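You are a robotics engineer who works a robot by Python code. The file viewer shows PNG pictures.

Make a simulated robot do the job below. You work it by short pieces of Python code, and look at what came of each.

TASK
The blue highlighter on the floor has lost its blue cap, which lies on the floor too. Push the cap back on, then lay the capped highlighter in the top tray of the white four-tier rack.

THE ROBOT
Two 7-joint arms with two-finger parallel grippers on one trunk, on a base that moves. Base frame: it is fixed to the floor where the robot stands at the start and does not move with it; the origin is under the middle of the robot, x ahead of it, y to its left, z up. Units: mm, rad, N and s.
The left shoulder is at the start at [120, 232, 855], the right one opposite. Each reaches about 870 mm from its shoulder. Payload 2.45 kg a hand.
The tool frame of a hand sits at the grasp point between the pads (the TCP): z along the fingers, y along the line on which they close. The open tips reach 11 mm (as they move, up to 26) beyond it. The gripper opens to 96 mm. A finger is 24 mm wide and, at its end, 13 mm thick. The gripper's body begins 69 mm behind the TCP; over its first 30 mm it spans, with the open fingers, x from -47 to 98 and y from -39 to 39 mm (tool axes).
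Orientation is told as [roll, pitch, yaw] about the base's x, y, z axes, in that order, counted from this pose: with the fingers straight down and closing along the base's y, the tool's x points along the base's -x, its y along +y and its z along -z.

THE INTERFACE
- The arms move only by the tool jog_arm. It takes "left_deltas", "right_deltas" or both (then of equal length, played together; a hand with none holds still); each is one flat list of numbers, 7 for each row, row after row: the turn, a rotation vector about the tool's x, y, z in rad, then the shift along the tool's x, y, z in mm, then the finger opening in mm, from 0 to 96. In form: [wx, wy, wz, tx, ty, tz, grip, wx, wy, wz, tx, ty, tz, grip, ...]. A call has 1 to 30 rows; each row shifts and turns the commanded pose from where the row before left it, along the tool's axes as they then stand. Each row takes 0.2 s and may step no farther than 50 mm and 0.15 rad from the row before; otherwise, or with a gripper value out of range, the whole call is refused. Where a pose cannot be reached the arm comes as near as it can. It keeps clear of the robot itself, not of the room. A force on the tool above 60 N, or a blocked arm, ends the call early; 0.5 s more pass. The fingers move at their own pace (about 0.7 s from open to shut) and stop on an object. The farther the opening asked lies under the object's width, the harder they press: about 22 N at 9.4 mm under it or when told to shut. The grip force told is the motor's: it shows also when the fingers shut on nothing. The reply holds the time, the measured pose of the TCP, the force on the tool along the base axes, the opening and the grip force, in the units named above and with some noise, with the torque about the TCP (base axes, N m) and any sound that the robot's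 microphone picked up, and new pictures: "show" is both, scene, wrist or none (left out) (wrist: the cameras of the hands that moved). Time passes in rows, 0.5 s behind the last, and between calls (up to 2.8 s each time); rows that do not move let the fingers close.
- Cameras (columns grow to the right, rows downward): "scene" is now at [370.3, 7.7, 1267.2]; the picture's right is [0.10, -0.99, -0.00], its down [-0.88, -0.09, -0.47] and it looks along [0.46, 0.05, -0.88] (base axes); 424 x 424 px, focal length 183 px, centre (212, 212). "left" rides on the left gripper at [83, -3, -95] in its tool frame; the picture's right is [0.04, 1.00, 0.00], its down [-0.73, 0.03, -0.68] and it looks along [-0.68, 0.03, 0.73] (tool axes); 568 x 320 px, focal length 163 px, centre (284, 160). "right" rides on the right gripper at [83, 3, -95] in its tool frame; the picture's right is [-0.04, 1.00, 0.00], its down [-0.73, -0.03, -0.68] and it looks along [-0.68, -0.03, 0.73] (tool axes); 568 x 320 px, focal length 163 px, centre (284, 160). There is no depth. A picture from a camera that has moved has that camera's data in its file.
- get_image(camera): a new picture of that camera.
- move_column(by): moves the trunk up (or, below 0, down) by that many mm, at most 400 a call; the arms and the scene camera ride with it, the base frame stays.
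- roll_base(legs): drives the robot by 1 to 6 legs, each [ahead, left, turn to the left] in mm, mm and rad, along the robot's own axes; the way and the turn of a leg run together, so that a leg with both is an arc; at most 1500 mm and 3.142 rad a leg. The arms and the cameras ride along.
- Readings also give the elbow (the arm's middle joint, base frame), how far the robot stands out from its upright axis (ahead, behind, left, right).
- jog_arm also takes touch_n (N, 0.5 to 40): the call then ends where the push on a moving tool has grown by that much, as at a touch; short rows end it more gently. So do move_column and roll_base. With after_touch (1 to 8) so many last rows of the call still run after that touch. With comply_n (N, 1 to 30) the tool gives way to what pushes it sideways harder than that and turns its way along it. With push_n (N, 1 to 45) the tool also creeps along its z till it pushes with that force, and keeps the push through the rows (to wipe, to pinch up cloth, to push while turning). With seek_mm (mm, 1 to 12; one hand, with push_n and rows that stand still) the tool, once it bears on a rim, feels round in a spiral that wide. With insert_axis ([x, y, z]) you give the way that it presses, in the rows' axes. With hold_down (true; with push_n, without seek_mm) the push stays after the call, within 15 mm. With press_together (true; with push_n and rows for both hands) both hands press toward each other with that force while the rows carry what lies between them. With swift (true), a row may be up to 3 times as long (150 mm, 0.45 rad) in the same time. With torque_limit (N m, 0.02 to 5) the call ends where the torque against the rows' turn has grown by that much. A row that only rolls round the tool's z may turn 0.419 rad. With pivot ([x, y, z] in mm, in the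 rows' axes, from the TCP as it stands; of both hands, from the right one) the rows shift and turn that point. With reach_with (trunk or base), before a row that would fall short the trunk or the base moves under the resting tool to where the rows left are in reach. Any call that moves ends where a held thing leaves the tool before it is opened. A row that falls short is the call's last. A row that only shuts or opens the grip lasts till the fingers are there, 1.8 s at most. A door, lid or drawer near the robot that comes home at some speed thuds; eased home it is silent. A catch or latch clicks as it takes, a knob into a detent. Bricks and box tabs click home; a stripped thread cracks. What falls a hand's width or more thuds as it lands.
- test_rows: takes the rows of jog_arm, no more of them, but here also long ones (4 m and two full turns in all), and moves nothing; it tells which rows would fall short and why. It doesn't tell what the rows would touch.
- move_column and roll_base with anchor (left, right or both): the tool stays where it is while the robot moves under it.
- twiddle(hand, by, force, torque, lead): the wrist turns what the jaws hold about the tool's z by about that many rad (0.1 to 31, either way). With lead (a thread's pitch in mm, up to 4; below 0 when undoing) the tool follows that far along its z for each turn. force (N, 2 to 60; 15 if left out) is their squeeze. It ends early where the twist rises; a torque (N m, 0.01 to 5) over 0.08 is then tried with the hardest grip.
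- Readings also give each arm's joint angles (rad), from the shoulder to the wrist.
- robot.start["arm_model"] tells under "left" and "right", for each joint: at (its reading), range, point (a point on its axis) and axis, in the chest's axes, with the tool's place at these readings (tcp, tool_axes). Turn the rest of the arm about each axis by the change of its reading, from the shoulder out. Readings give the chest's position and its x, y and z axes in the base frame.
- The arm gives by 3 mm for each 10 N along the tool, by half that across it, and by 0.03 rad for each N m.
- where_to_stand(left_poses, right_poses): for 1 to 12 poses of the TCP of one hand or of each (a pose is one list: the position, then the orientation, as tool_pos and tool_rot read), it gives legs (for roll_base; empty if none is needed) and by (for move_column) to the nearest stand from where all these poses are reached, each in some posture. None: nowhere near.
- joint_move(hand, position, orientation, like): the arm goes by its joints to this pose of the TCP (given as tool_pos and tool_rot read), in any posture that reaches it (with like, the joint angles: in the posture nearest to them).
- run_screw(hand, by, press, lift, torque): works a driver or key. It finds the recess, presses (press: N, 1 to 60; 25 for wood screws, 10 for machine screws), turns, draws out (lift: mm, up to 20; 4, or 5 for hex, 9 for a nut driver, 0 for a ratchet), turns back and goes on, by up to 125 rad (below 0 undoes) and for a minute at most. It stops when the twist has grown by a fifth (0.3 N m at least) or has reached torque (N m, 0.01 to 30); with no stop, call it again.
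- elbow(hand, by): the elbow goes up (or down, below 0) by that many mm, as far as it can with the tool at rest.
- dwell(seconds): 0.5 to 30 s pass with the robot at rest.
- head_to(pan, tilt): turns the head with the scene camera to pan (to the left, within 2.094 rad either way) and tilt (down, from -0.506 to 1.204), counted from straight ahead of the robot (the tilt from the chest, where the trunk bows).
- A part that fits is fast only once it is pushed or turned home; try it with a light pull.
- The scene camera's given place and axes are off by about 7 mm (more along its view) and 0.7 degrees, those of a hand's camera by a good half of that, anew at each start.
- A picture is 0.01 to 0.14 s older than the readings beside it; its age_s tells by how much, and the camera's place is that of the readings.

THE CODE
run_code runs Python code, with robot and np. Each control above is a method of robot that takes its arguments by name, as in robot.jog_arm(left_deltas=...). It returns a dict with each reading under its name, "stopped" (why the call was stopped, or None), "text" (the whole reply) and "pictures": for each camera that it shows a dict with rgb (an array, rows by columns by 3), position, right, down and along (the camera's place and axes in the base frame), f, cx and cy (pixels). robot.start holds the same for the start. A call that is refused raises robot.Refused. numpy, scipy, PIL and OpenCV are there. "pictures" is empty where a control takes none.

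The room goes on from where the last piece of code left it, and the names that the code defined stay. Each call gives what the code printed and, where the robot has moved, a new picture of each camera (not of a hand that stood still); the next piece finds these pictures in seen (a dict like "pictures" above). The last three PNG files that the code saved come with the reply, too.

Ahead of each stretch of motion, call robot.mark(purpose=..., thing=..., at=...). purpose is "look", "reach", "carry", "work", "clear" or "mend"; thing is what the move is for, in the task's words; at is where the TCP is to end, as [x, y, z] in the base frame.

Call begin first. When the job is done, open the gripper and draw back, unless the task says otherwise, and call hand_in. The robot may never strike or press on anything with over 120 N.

Request:
begin()

```text
The code runs in /workdir/runs/start0.
time_s: 0.0
left_tool_pos: [451.0, 209.5, 968.0]
left_tool_rot: [0.001, 0.002, -0.001]
left_wrist_force: [-0.5, 0.3, -0.5]
left_moment: [0.03, 0.03, -0.01]
left_gripper_width: 96.0
left_grip_force: 0.2
left_joint angles: [2.787, 0.803, -1.461, 1.801, 2.238, -2.012, 1.182]
left_elbow: [315.6, 457.6, 1024.6]
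right_tool_pos: [428.1, -143.3, 1002.8]
right_tool_rot: [0.001, 0.002, 0.001]
right_wrist_force: [-0.3, -0.2, -0.3]
right_moment: [-0.01, -0.02, -0.02]
right_gripper_width: 96.2
right_grip_force: 0.0
right_joint angles: [2.824, 0.621, -1.395, 1.723, -0.82, 2.011, -1.808]
right_elbow: [332.1, -410.1, 1059.7]
trunk travel left (down, up): [-32.0, 535.0]
robot x, y, heading: [-0.2, 0.8, -0.005]
stands out: [500.0, 275.0, 529.0, 479.0]
chest position: [108.5, 0.6, 863.2]
chest axes: [[0.8682, -0.0002, -0.4962], [0.0, 1.0, -0.0004], [0.4962, 0.0004, 0.8682]]
head pan, tilt: [0.105, 1.079]
at 0 s; pictures: scene, right, left
```

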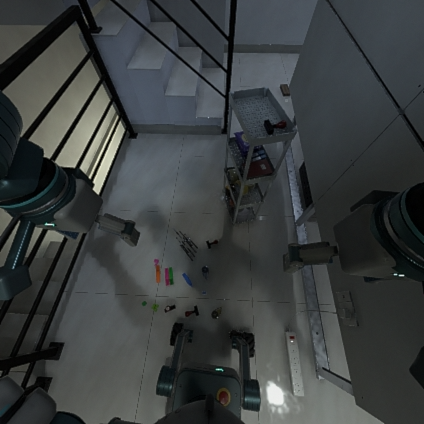

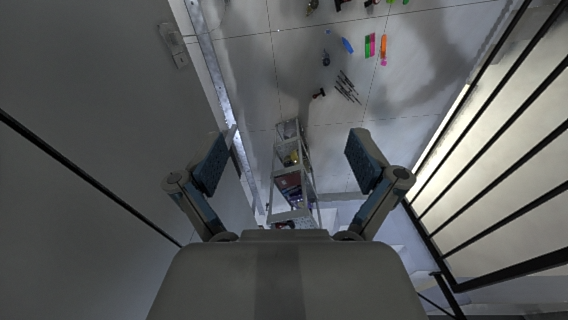

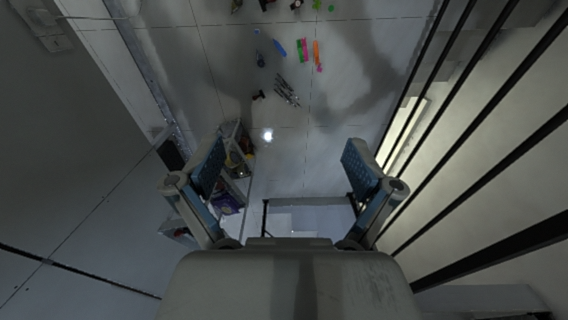

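```python
from PIL import Image
import cv2, json
print(robot.start.keys())
print(robot.start['arm_model'])
def up(pic,name,box=None,s=4,gain=1.0):
    a=pic['rgb']
    if box: a=a[box[1]:box[3],box[0]:box[2]]
    a=np.clip(255*(a/255.0)**(1/gain),0,255).astype(np.uint8)
    Image.fromarray(a).resize((a.shape[1]*s,a.shape[0]*s),Image.BICUBIC).save(name)
P=robot.start['pictures']
for k,v in P.items(): print(k,{a:b for a,b in v.items() if a!='rgb'})
up(P['scene'],'a.png',s=3,gain=1.5)
up(P['scene'],'b.png',(130,220,250,340),s=8,gain=1.5)
up(P['right'],'c.png',(290,0,430,110),s=8,gain=1.5)
```

```text
dict_keys(['stopped', 'text', 'time_s', 'left_tool_pos', 'left_tool_rot', 'left_wrist_force', 'left_moment', 'left_gripper_width', 'left_grip_force', 'left_joint angles', 'left_elbow', 'right_tool_pos', 'right_tool_rot', 'right_wrist_force', 'right_moment', 'right_gripper_width', 'right_grip_force', 'right_joint angles', 'right_elbow', 'trunk travel left (down, up)', 'robot x, y, heading', 'stands out', 'chest position', 'chest axes', 'head pan, tilt', 'pictures', 'arm_model'])
{'left': {'at': [2.78729, 0.80198, -1.46154, 1.80118, 2.23681, -2.01149, 1.18176], 'range': [[-1.15192, 2.96706], [-0.40143, 2.56563], [-2.56563, 2.56563], [0.03491, 2.51327], [-2.86234, 2.86234], [-2.00713, 2.00713], [-3.00197, 3.00197]], 'point': [[14.3, 161.0, -0.9], [14.3, 232.0, -0.9], [38.7, 306.0, 66.4], [99.9, 457.6, 245.1], [116.4, 389.2, 324.2], [134.3, 208.8, 440.6], [161.9, 208.9, 393.0]], 'axis': [[0.0002, -1.0, -0.0004], [-0.9401, -0.0003, 0.341], [-0.2369, -0.7185, -0.6539], [0.9612, -0.0754, -0.2654], [-0.0835, 0.8372, -0.5405], [-0.8007, -0.3793, -0.4637], [-0.5009, -0.0007, 0.8655]], 'slides': [False, False, False, False, False, False, False], 'tcp': [237.8, 209.0, 261.8], 'tool_axes':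 [[-0.8655, 0.0, -0.5009], [-0.0004, 1.0, 0.0006], [0.5009, 0.0007, -0.8655]]}, 'right': {'at': [2.82447, 0.62151, -1.39504, 1.72334, -0.8203, 2.0101, -1.80764], 'range': [[-1.15192, 2.96706], [-0.40143, 2.56563], [-2.56563, 2.56563], [0.03491, 2.51327], [-2.86234, 2.86234], [-2.00713, 2.00713], [-3.00197, 3.00197]], 'point': [[14.4, -161.8, -1.0], [14.4, -232.8, -1.1], [40.0, -292.7, 78.6], [100.0, -408.4, 282.7], [104.6, -333.0, 357.0], [98.3, -143.6, 459.3], [125.8, -143.5, 411.7]], 'axis': [[0.0002, -1.0, -0.0004], [0.9521, 0.0003, -0.3058], [0.2488, -0.5826, 0.7738], [-0.9685, -0.1425, 0.2041], [-0.0293, 0.8795, 0.4751], [-0.8413, 0.235, -0.4868], [0.5009, 0.0006, -0.8655]], 'slides': [False, False, False, False, False, False, False], 'tcp': [201.8, -143.4, 280.5], 'tool_axes': [[-0.8655, 0.0003, -0.5009], [0.0, 1.0, 0.0007], [0.5009, 0.0006, -0.8655]]}}
scene {'position': array([ 370.3,    7.7, 1267.2]), 'right': array([ 1.038e-01, -9.946e-01, -2.000e-04]), 'down': array([-0.8793, -0.0917, -0.4674]), 'along': array([ 0.4649,  0.0487, -0.884 ]), 'f': 182.9, 'cx': 212.0, 'cy': 212.0, 'age_s': 0.024}
right {'position': array([ 347.1, -138.8, 1098.5]), 'right': array([4.090e-02, 9.992e-01, 8.000e-04]), 'down': array([ 0.7343, -0.0306,  0.6782]), 'along': array([ 0.6777, -0.0271, -0.7349]), 'f': 162.9, 'cx': 284.0, 'cy': 160.0, 'age_s': 0.026}
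left {'position': array([ 368.2,  206. , 1063.9]), 'right': array([-0.0399,  0.9992, -0.0018]), 'down': array([0.734 , 0.0305, 0.6785]), 'along': array([ 0.678 ,  0.0257, -0.7347]), 'f': 162.9, 'cx': 284.0, 'cy': 160.0, 'age_s': 0.026}
at 0 s; pictures: a.png, b.png, c.png
```

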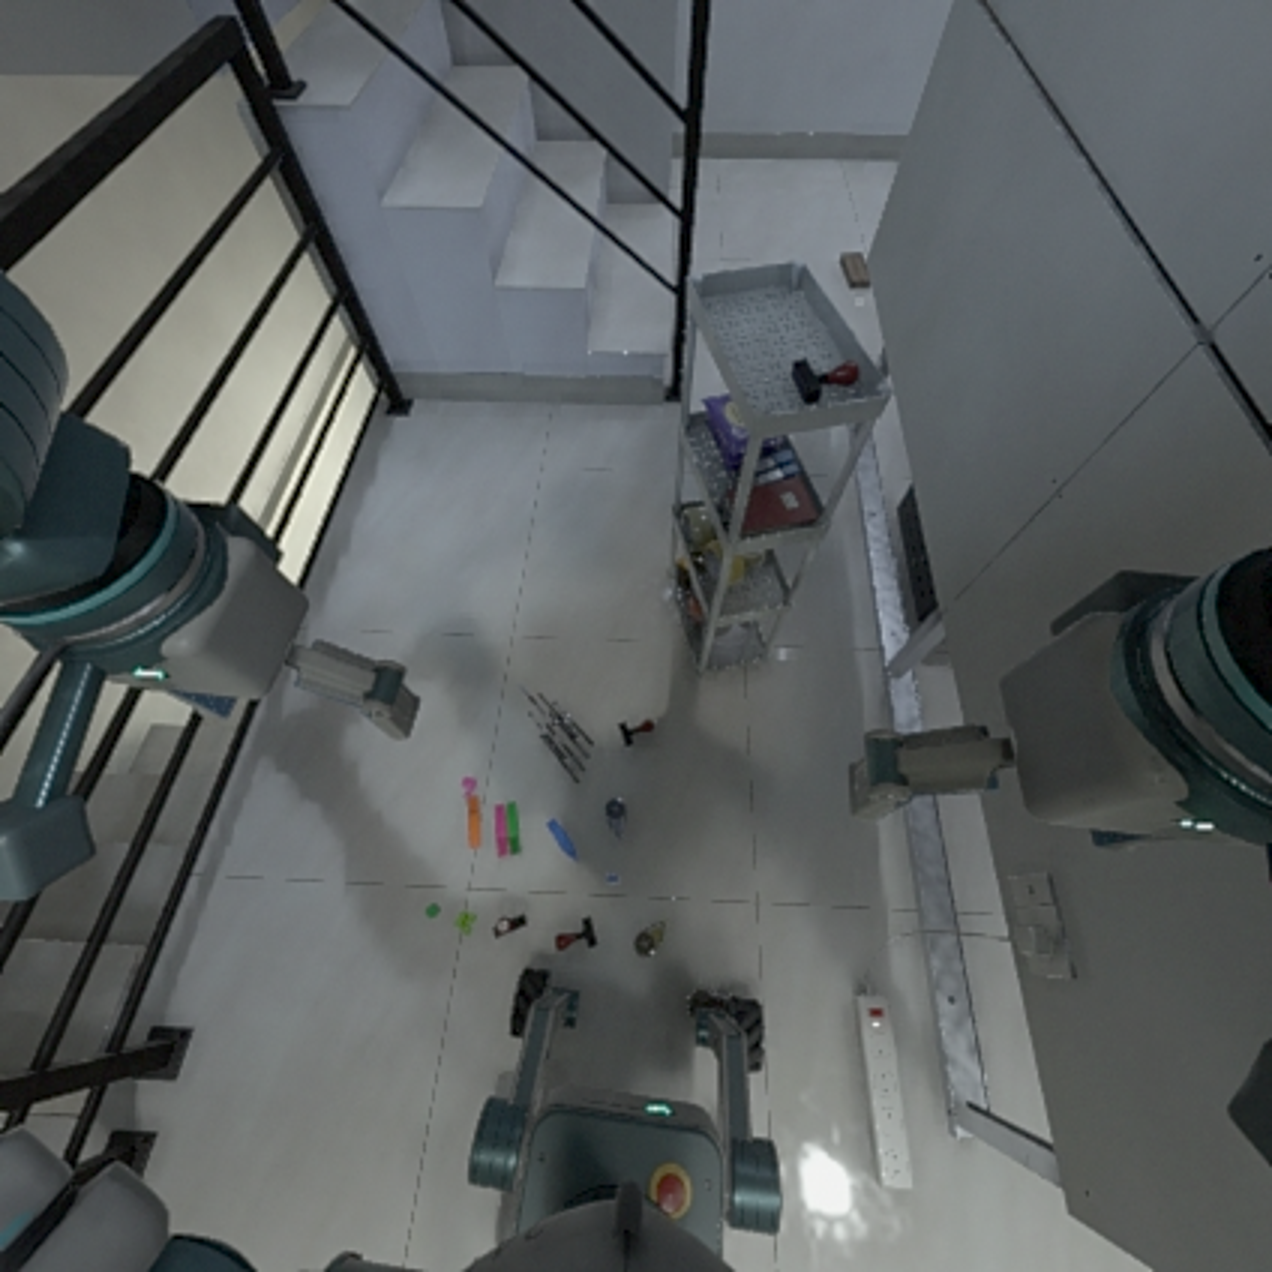

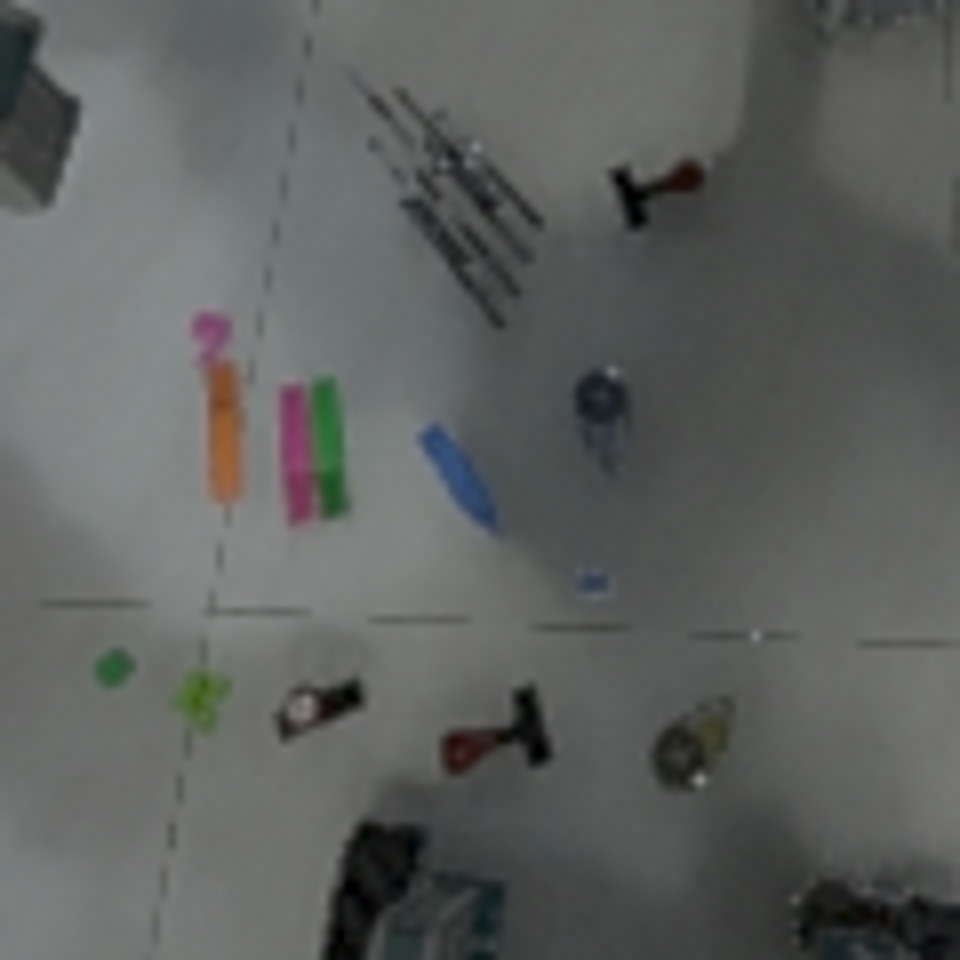

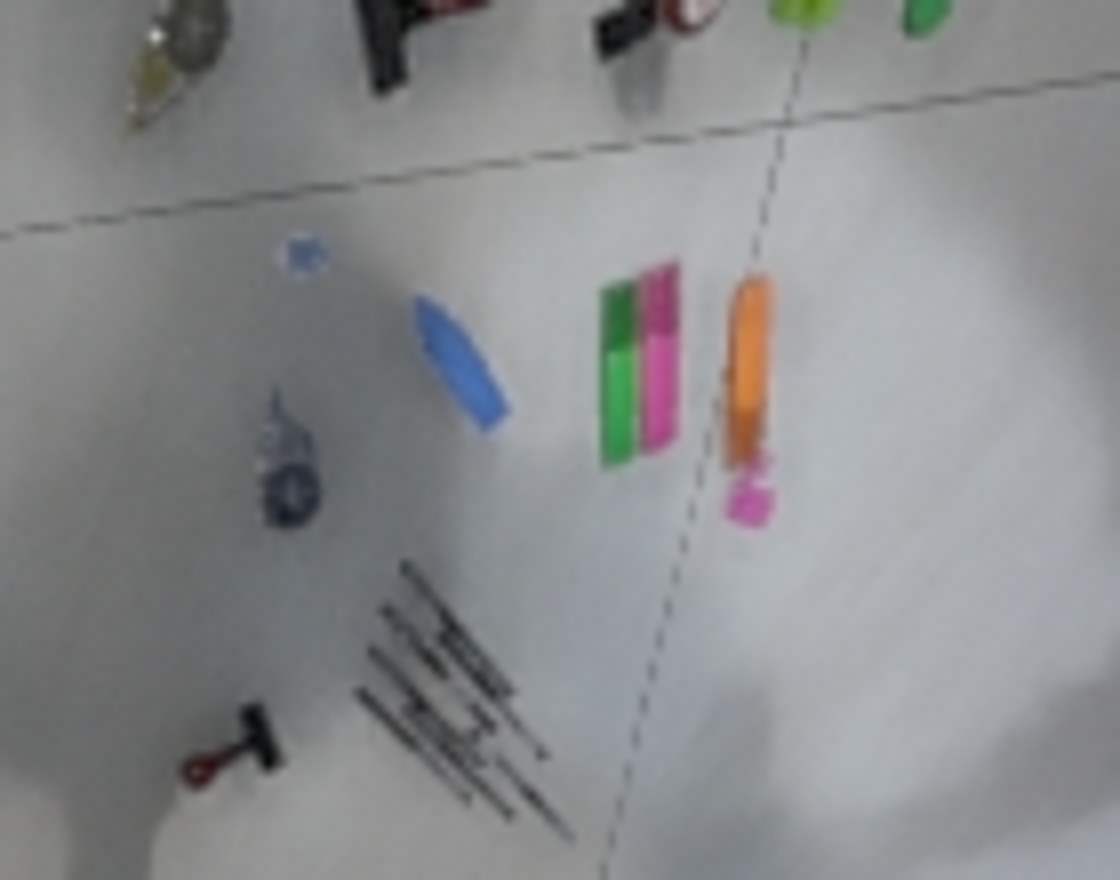

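```python
from scipy.spatial.transform import Rotation as Rot
def ray(p,u,v):
    d=p['along']+p['right']*(u-p['cx'])/p['f']+p['down']*(v-p['cy'])/p['f']
    return np.array(p['position'],float), d/np.linalg.norm(d)
def onz(p,u,v,z=0):
    o,d=ray(p,u,v); return o+d*(z-o[2])/d[2]
def proj(p,X):
    d=np.array(X,float)-p['position']; z=d@p['along']
    return np.array([p['cx']+p['f']*(d@p['right'])/z,p['cy']+p['f']*(d@p['down'])/z])
def tri(obs):
    A=np.zeros((3,3));b=np.zeros(3)
    for p,u,v in obs:
        o,d=ray(p,u,v);M=np.eye(3)-np.outer(d,d);A+=M;b+=M@o
    X=np.linalg.solve(A,b); return X,[np.round(proj(p,X)-[u,v],1) for p,u,v in obs]
np.set_printoptions(precision=3,suppress=True)
S=P['scene']
for n,(x,y) in dict(tail=(428,428),tip=(497,535),cap=(594,582),tape=(602,398),tapetip=(610,470),green_a=(323,378),green_b=(337,517),stamp=(520,720),stamp2=(300,708),wheelL=(380,825),wheelR=(830,890),tape2=(680,755)).items():
    print(n,onz(S,130+x/8,220+y/8,8))
R_=P['right']
for n,(x,y) in dict(tail=(498,422),tip=(418,295),cap=(303,254)).items():
    print(n,onz(R_,290+x/8,y/8,8))
up(P['left'],'c.png',(220,0,360,110),s=8,gain=1.5)
print(robot.where_to_stand(left_poses=[[470,160,10,0,0,0]],right_poses=[[400,60,10,0,0,0]]))
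print(robot.where_to_stand(left_poses=[[470,160,10,0,0,0]]))
```

```text
tail [555.421 216.751   8.   ]
tip [479.971 147.329   8.   ]
cap [453.788  65.857   8.   ]
tape [594.21   76.609   8.   ]
tapetip [538.341  63.225   8.   ]
green_a [586.065 311.528   8.   ]
green_b [479.934 277.455   8.   ]
stamp [352.665 109.832   8.   ]
stamp2 [343.254 277.578   8.   ]
wheelL [274.434 202.406   8.   ]
wheelR [ 268.553 -129.328    8.   ]
tape2 [342.195 -13.119   8.   ]
tail [542.276 241.308   8.   ]
tip [467.163 170.127   8.   ]
cap [442.177  89.948   8.   ]
{'stopped': None, 'text': 'legs: None\nby: None', 'legs': None, 'by': None, 'pictures': {}}
{'stopped': None, 'text': 'legs: None\nby: None', 'legs': None, 'by': None, 'pictures': {}}
at 0 s; pictures: scene, c.png
```

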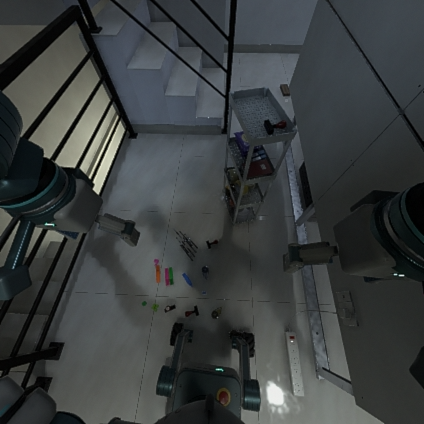

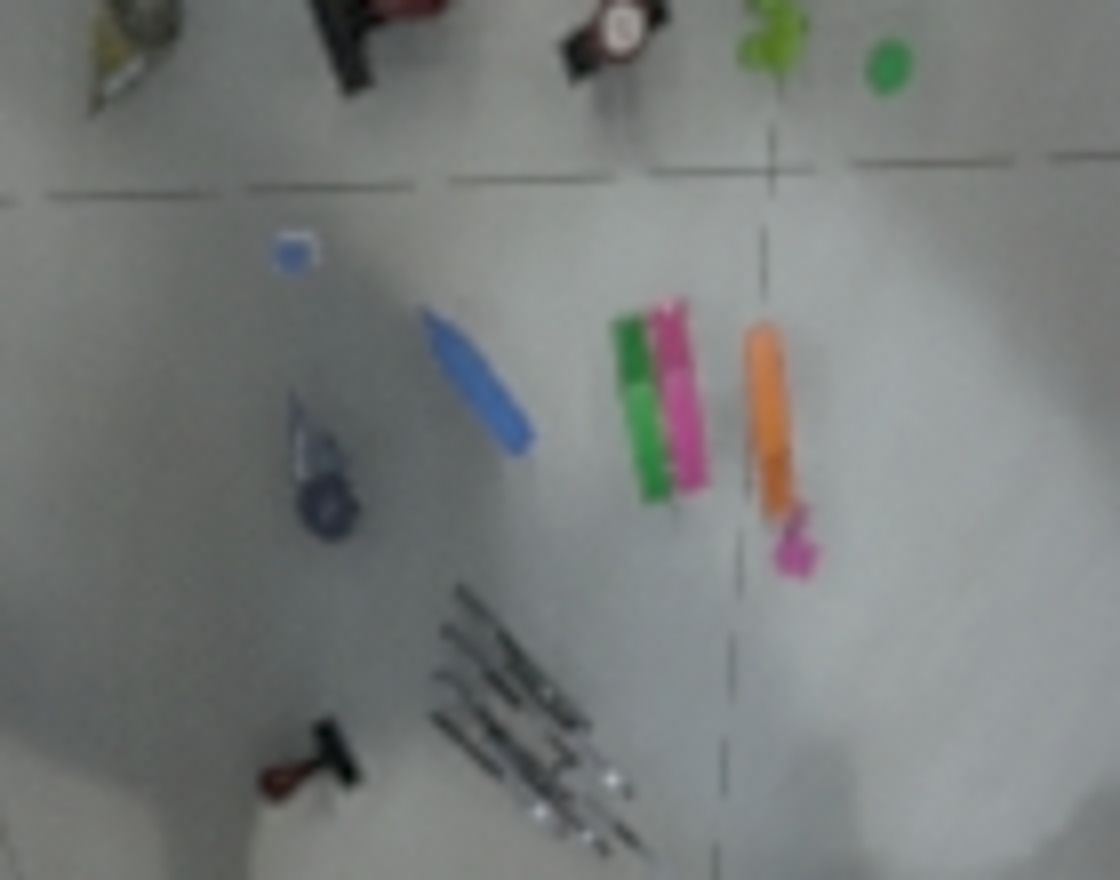

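```python
L_=P['left']
for n,(x,y) in dict(tail=(524,447),tip=(422,306),cap=(293,254)).items():
    print(n,onz(L_,220+x/8,y/8,8))
print(tri([(S,130+594/8,220+582/8),(R_,290+303/8,254/8),(L_,220+293/8,254/8)]))
print(tri([(S,130+428/8,220+428/8),(R_,290+498/8,422/8),(L_,220+524/8,447/8)]))
R0=np.diag([-1.,1,-1])
def rpy2R(rpy): return Rot.from_euler('xyz',rpy).as_matrix()@R0
def R2rpy(R): return Rot.from_matrix(R@R0.T).as_euler('xyz')
import time
for z in (200,100,50,10):
  for pitch in (0,-0.4):
    t=time.time()
    r=robot.where_to_stand(left_poses=[[510,200,z,0,pitch,0]])
    print(z,pitch,r['text'].replace('\n',' '),round(time.time()-t,1))
cur=robot.start
def onerow(hand,pos,rpy,g,st=None):
    st=st or cur
    p0=np.array(st[hand+'_tool_pos']);Ra=rpy2R(st[hand+'_tool_rot']);Rb=rpy2R(rpy)
    return list(Rot.from_matrix(Ra.T@Rb).as_rotvec())+list(Ra.T@(np.array(pos)-p0))+[g]
print(robot.test_rows(left_deltas=onerow('left',[510,200,10],[0,0,0],60))['text'])
```

```text
tail [556.589 219.922   8.   ]
tip [480.595 149.789   8.   ]
cap [457.122  67.642   8.   ]
(array([446.059,  71.858,  70.71 ]), [array([-1.5,  0.5]), array([-1.2,  2.4]), array([-0.9, -1.6])])
(array([540.804, 214.939,  71.154]), [array([-1.5,  0.7]), array([-1.3,  2.2]), array([-0.8, -1. ])])
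200 0 legs: [[225.0, 0.0, 0.0]] by: 0.0 0.4
200 -0.4 legs: [[0.0, 0.0, -0.262]] by: 0.0 0.4
100 0 legs: [[450.0, -75.0, 0.0]] by: 0.0 0.2
100 -0.4 legs: [[225.0, -150.0, 0.0], [0.0, 0.0, -0.262]] by: 0.0 0.2
50 0 legs: [[450.0, -75.0, 0.0]] by: 0.0 0.3
50 -0.4 legs: [[150.0, 75.0, 0.0], [0.0, 0.0, -1.047]] by: 0.0 0.3
10 0 legs: None by: None 0.2
10 -0.4 legs: None by: None 0.2
left hand would fall short: row 1 (row 1: the arm is stretched; short by 96.0 mm and 0.0 rad; no clear posture reaches the last pose from here; with reach_with the robot looks for a place from which the rows are in reach)
at 0 s; pictures: scene
```

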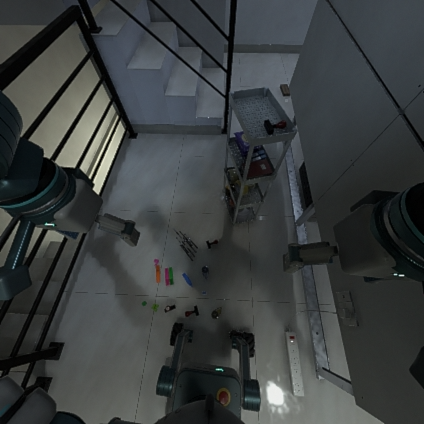

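```python
def avg(cam,n=6):
    ps=[robot.get_image(camera=cam)['pictures'][cam] for i in range(n)]
    p=dict(ps[-1]); p['rgb']=np.mean([q['rgb'].astype(float) for q in ps],0)
    for k in ('position','right','down','along'): p[k]=np.mean([q[k] for q in ps],0)
    return p
def topdown(p,name,xr,yr,res=1.5,z=0,gain=1.5,grid=100,save=True):
    xs=np.arange(xr[1],xr[0],-res); ys=np.arange(yr[1],yr[0],-res)
    Y,X=np.meshgrid(ys,xs); D=np.stack([X,Y,np.full_like(X,z)],-1)-p['position']
    zz=D@p['along']; u=p['cx']+p['f']*(D@p['right'])/zz-0.5; v=p['cy']+p['f']*(D@p['down'])/zz-0.5
    u[zz<=0]=-10
    a=cv2.remap(p['rgb'].astype(np.float32),u.astype(np.float32),v.astype(np.float32),cv2.INTER_CUBIC)
    a=np.clip(255*(np.clip(a,0,255)/255)**(1/gain),0,255).astype(np.uint8).copy()
    if grid:
        b=a.copy()
        for x in range(int(np.ceil(xr[0]/grid))*grid,xr[1],grid):
            r=int((xr[1]-x)/res); cv2.line(b,(0,r),(a.shape[1],r),(255,255,0),1); 
        for y in range(int(np.ceil(yr[0]/grid))*grid,yr[1],grid):
            c=int((yr[1]-y)/res); cv2.line(b,(c,0),(c,a.shape[0]),(255,255,0),1)
        a=cv2.addWeighted(a,0.75,b,0.25,0)
        for x in range(int(np.ceil(xr[0]/grid))*grid,xr[1],grid): cv2.putText(a,str(x),(0,int((xr[1]-x)/res)),0,0.45,(255,255,0),1)
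        for y in range(int(np.ceil(yr[0]/grid))*grid,yr[1],grid): cv2.putText(a,str(y),(int((yr[1]-y)/res),12),0,0.45,(255,255,0),1)
    if save: Image.fromarray(a).save(name)
    return a
S0=avg('scene');L0=avg('left');Rr0=avg('right')
topdown(S0,'a.png',(-200,1700),(-900,1000),res=1.6)
topdown(S0,'b.png',(100,800),(-350,500),res=0.7)
up(Rr0,'c.png',(120,0,480,240),s=4,gain=1.5)
```

```text
at 0 s; pictures: a.png, b.png, c.png
```

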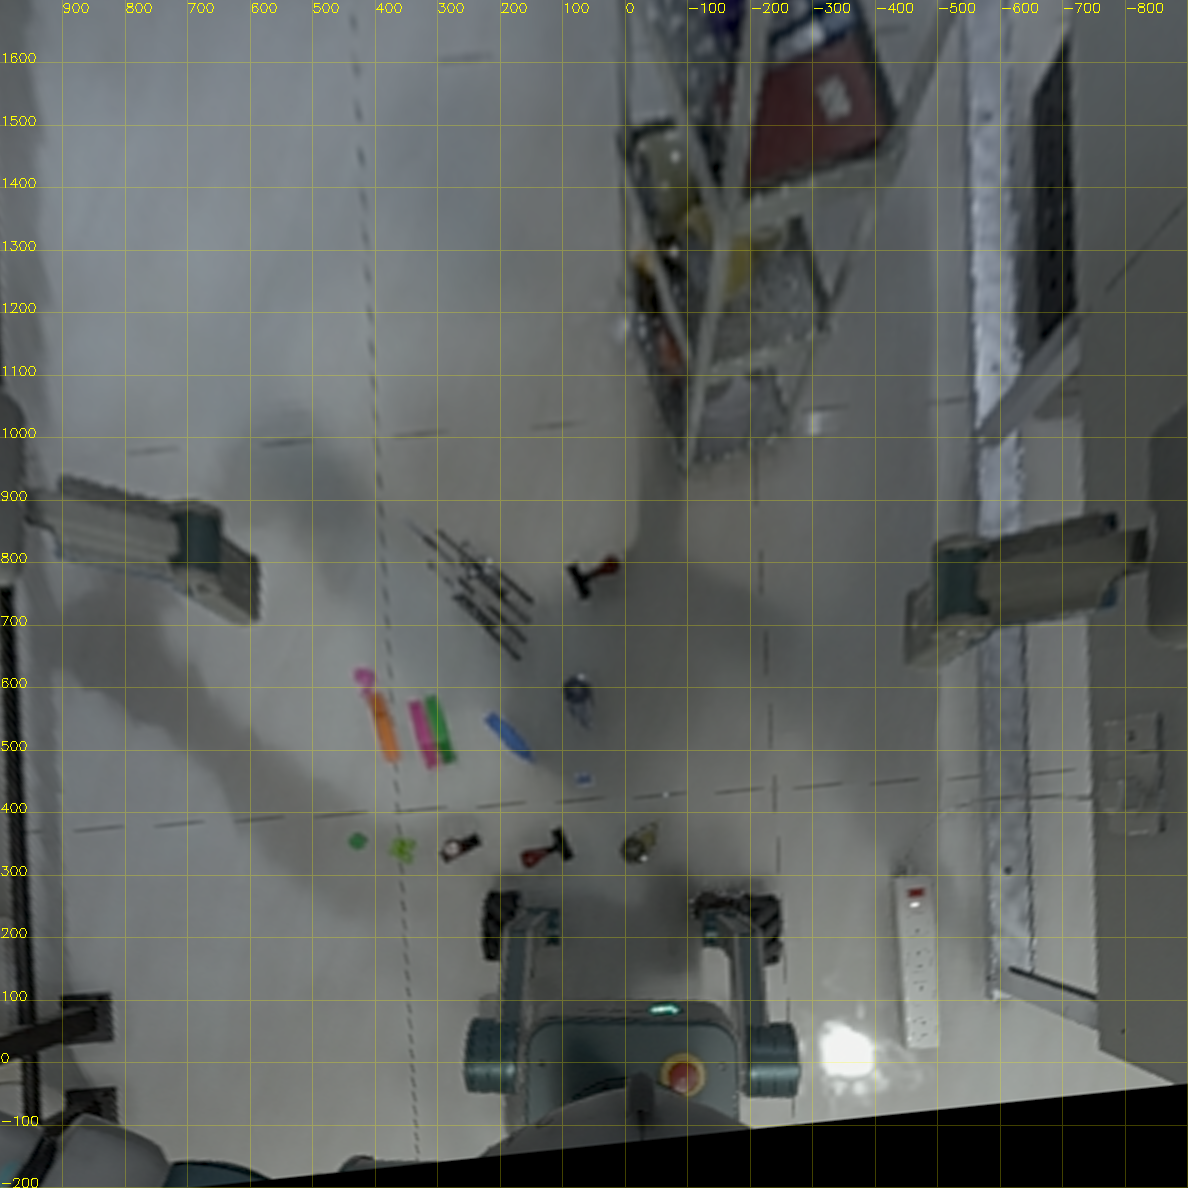

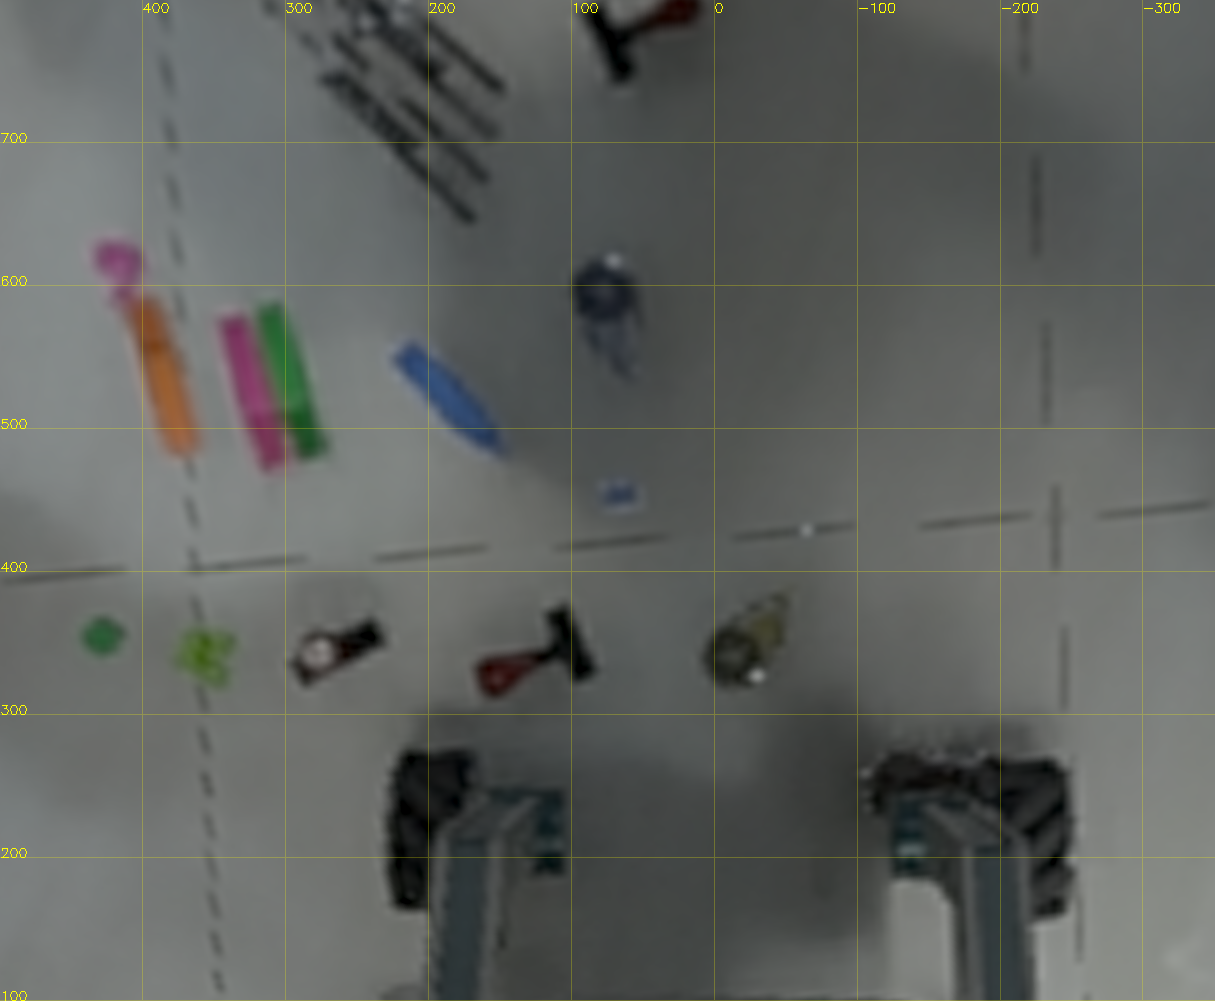

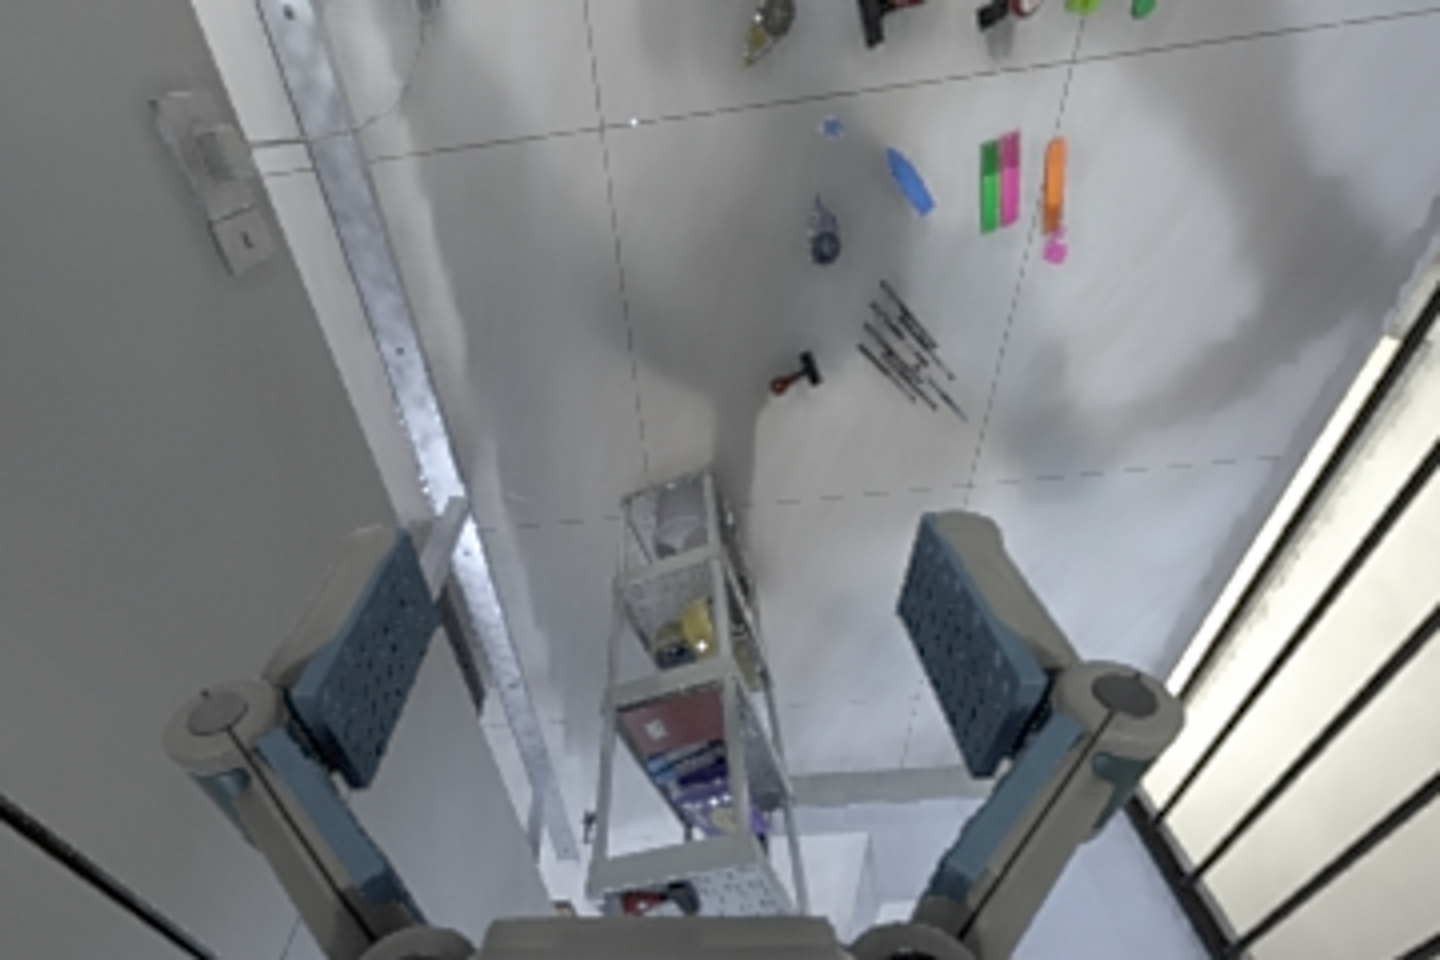

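```python
robot.mark(purpose="reach",thing="blue highlighter",at=[520,185,15])
cur=robot.move_column(by=-32)
print(cur['text'])
```

```text
time_s: 1.1
left_tool_pos: [450.6, 210.2, 936.8]
left_tool_rot: [0.001, -0.004, 0.001]
left_wrist_force: [0.7, 0.1, -0.4]
left_moment: [-0.01, 0.03, 0.0]
left_gripper_width: 96.0
left_grip_force: 0.1
left_joint angles: [2.876, 0.817, -1.45, 1.838, 2.262, -2.011, 1.213]
left_elbow: [324.5, 462.5, 995.9]
right_tool_pos: [428.3, -142.2, 971.8]
right_tool_rot: [0.001, -0.003, 0.0]
right_wrist_force: [0.4, 0.4, -0.6]
right_moment: [-0.01, -0.02, -0.02]
right_gripper_width: 96.2
right_grip_force: 0.1
right_joint angles: [2.906, 0.634, -1.375, 1.759, -0.798, 2.007, -1.772]
right_elbow: [345.5, -412.7, 1026.5]
trunk travel left (down, up): [0.0, 567.0]
robot x, y, heading: [-0.2, 0.8, -0.005]
stands out: [502.0, 275.0, 533.0, 482.0]
chest position: [121.6, 1.4, 832.1]
chest axes: [[0.8288, -0.0002, -0.5596], [0.0, 1.0, -0.0004], [0.5596, 0.0003, 0.8288]]
head pan, tilt: [0.105, 1.079]
at 1 s; pictures: scene, right, left
```

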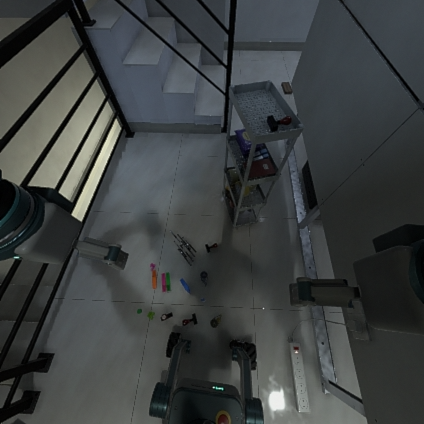

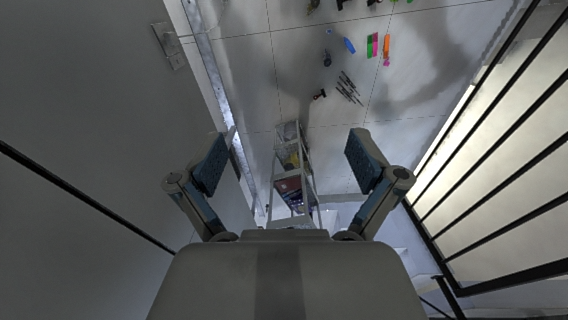

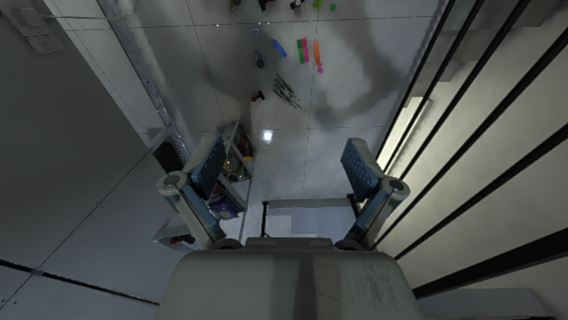

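```python
AM=robot.start['arm_model']
def fk_chest(hand,q,allp=False):
    m=AM[hand]; Rm=np.eye(3); t=np.zeros(3); pts=[];axs=[]
    for i in range(7):
        a=np.array(m['axis'][i]);a=a/np.linalg.norm(a);p=np.array(m['point'][i])
        pts.append(Rm@p+t);axs.append(Rm@a)
        Ri=cv2.Rodrigues(a*(q[i]-m['at'][i]))[0]
        t=Rm@(p-Ri@p)+t; Rm=Rm@Ri
    T=np.array(m['tool_axes']).T
    pos=Rm@np.array(m['tcp'])+t
    if allp: return pos,Rm@T,np.array(pts),np.array(axs)
    return pos,Rm@T
def chest(st): return np.array(st['chest position']),np.array(st['chest axes']).T
def fk(hand,q,ch):
    p,Rm,pts,axs=fk_chest(hand,q,True); return ch[0]+ch[1]@p,ch[1]@Rm,pts@ch[1].T+ch[0],axs@ch[1].T
for h in ('left','right'):
    p,Rm,pts,_=fk(h,cur[h+'_joint angles'],chest(cur)); print(p,R2rpy(Rm),pts[[1,3,5]])
for x in (330,360,390,420,450):
    for pitch in (0,-0.35):
        print(x,pitch,robot.test_rows(left_deltas=onerow('left',[x,232,15],[0,pitch,0],60))['text'][:260])
print(robot.where_to_stand(left_poses=[[520,185,15,0,-0.3,0]])['text'])
print(robot.where_to_stand(right_poses=[[455,66,25,0,-0.3,0]])['text'])
S1=avg('scene')
topdown(S1,'b.png',(100,800),(-350,500),res=0.7)
up(S1,'a.png',(130,260,290,400),s=8,gain=1.8)
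```

```text
[444.224 210.659 941.701] [ 0.002 -0.01   0.001] [[ 132.951  233.397  823.259]
 [ 324.1    462.966  995.014]
 [ 442.196  210.242 1148.293]]
[ 422.55  -142.466  975.344] [ 0.002 -0.01  -0.002] [[ 132.924 -231.403  823.219]
 [ 344.579 -410.715 1027.577]
 [ 420.399 -142.885 1181.935]]
330 0 left hand would fall short: row 1 (row 1: the arm would meet the robot's body; short by 124.0 mm and 0.0 rad; no clear posture reaches the last pose from here; it does with the base 71.0 mm ahead and -71.0 to the left; with reach_with the robot looks for a pla
330 -0.35 left hand would fall short: row 1 (row 1: joint 4 at its end (1 is at the shoulder); short by 649.0 mm and 0.262 rad; no clear posture reaches the last pose from here; with reach_with the robot looks for a place from which the rows are in reach)
360 0 every row is in reach
360 -0.35 left hand would fall short: row 1 (row 1: joint 4 at its end (1 is at the shoulder); short by 610.0 mm and 0.244 rad; no clear posture reaches the last pose from here; with reach_with the robot looks for a place from which the rows are in reach)
390 0 every row is in reach
390 -0.35 every row is in reach
420 0 every row is in reach
420 -0.35 every row is in reach
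450 0 left hand would fall short: row 1 (row 1: the arm is stretched; short by 15.0 mm and 0.0 rad; no clear posture reaches the last pose from here; it does with the base 450.0 mm ahead and 0.0 to the left; with reach_with the robot looks for a place from which the
450 -0.35 every row is in reach
legs: [[225.0, -150.0, 0.0], [0.0, 0.0, -0.262]]
by: 0.0
legs: [[150.0, 300.0, 0.0], [0.0, 0.0, 0.262]]
by: 0.0
at 1 s; pictures: scene, b.png, a.png
```

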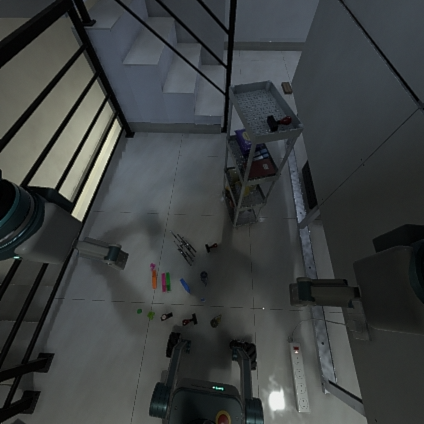

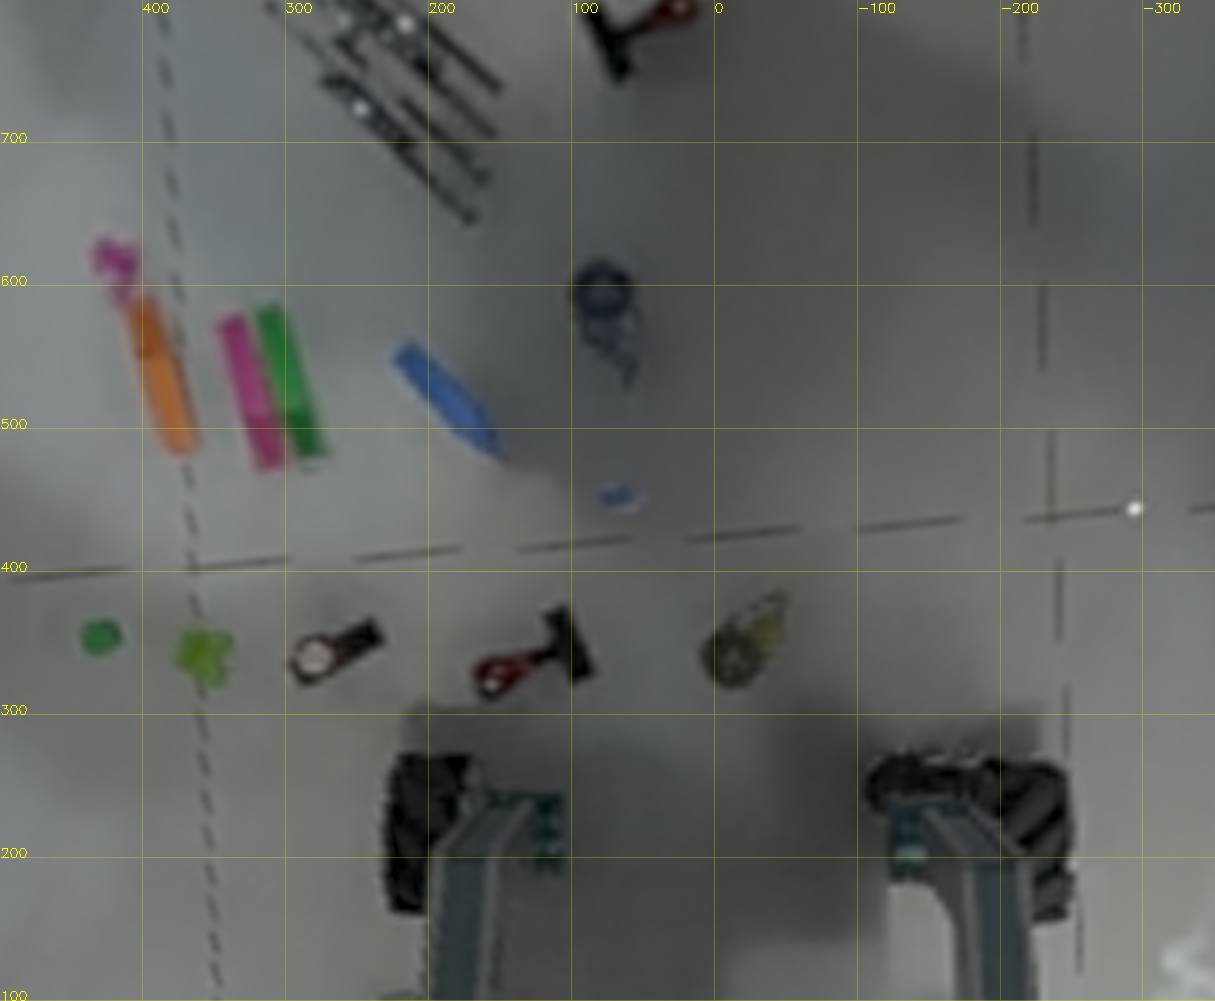

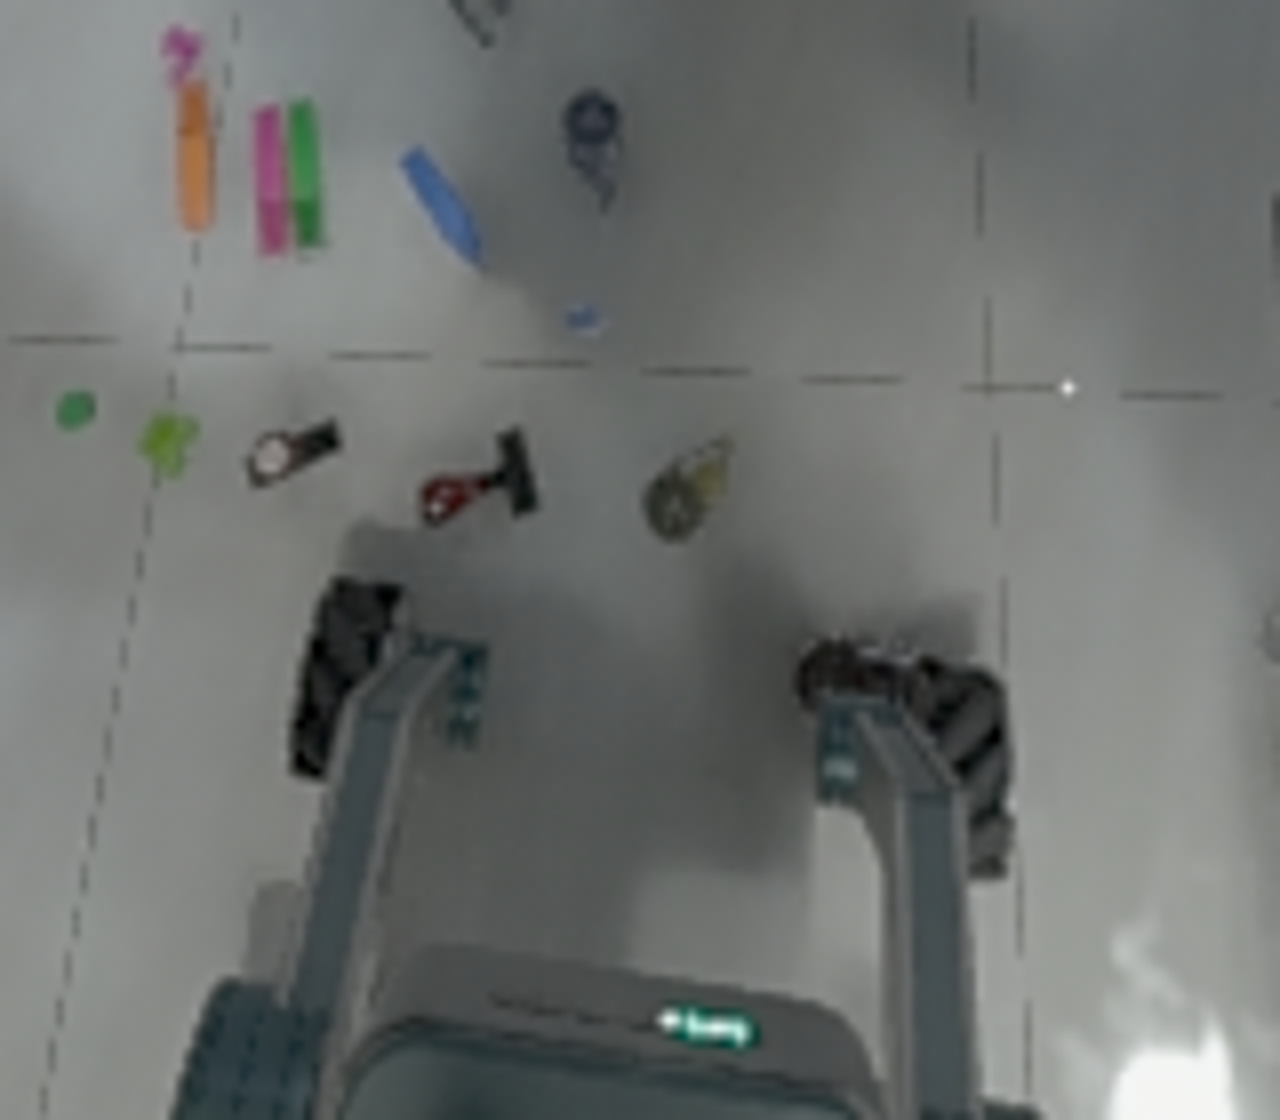

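```python
from scipy.spatial.transform import Slerp
def pose(hand,st=None):
    st=st or cur
    return np.array(st[hand+'_tool_pos'],float),rpy2R(st[hand+'_tool_rot'])
def prof(n,ease=True):
    if not ease or n<4: return np.arange(1,n+1)/n
    w=np.ones(n); w[0]=w[-1]=0.45
    if n>=8: w[1]=w[-2]=0.8
    return np.cumsum(w)/w.sum()
def path(hand,wps,g,n=None,step=46,rstep=0.14,start=None,ease=True,g0=None):
    p0,Ra=start or pose(hand)
    ps=[p0]+[np.array(w[0],float) for w in wps]; Rs=[Ra]+[w[1] if np.shape(w[1])==(3,3) else rpy2R(w[1]) for w in wps]
    c=[0]
    for i in range(1,len(ps)):
        c.append(c[-1]+max(np.linalg.norm(ps[i]-ps[i-1])/step,np.linalg.norm(Rot.from_matrix(Rs[i-1].T@Rs[i]).as_rotvec())/rstep,1e-6))
    c=np.array(c)
    if n is None:
        n=max(1,int(np.ceil(c[-1])))
        while np.diff(np.r_[0,prof(n,ease)]).max()*c[-1]>1.0001: n+=1
    s=np.clip(prof(n,ease)*c[-1],0,c[-1]); sl=Slerp(c,Rot.from_matrix(np.array(Rs))); ps=np.array(ps)
    rows=[];pp,RR=p0,Ra
    for k,t in enumerate(s):
        p=np.array([np.interp(t,c,ps[:,j]) for j in range(3)]);Rb=sl(t).as_matrix()
        gg=g if g0 is None else g0+(g-g0)*(k+1)/n
        rows+=list(Rot.from_matrix(RR.T@Rb).as_rotvec())+list(RR.T@(p-pp))+[gg]; pp,RR=p,Rb
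    return [float(x) for x in rows]
def brief(st):
    print('stopped:',st['stopped'],'t',st['time_s'],'base',st['robot x, y, heading'],'trunk',st['trunk travel left (down, up)'])
    for h in('left','right'):
        print(h,st[h+'_tool_pos'],st[h+'_tool_rot'],'F',st[h+'_wrist_force'],'M',st[h+'_moment'],'w',st[h+'_gripper_width'],'gf',st[h+'_grip_force'],'q',st[h+'_joint angles'],'elb',st[h+'_elbow'])
    for l in st['text'].split('\n'):
        if 'sound' in l.lower() or 'heard' in l.lower(): print(l)
for yaw in (0.75,1.3,-1.6,-2.39):
    rows=path('left',[([420,190,230],[0,0,yaw]),([410,200,27],[0,0,yaw])],60)
    print(yaw,len(rows)//7,robot.test_rows(left_deltas=rows)['text'][:300])
# rack geometry
up(S1,'a.png',(205,65,325,235),s=7,gain=1.5)
up(S0,'b.png',(205,65,325,235),s=7,gain=1.5)
print({k:v for k,v in S1.items() if k!='rgb'})
```

```text
0.75 22 every row is in reach
1.3 22 every row is in reach
-1.6 22 every row is in reach
-2.39 24 every row is in reach
{'position': array([ 411.2,    7.6, 1220.3]), 'right': array([ 0.104, -0.995, -0.   ]), 'down': array([-0.879, -0.092, -0.468]), 'along': array([ 0.465,  0.049, -0.884]), 'f': 182.9, 'cx': 212.0, 'cy': 212.0, 'age_s': 0.028}
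at 1 s; pictures: scene, a.png, b.png
```

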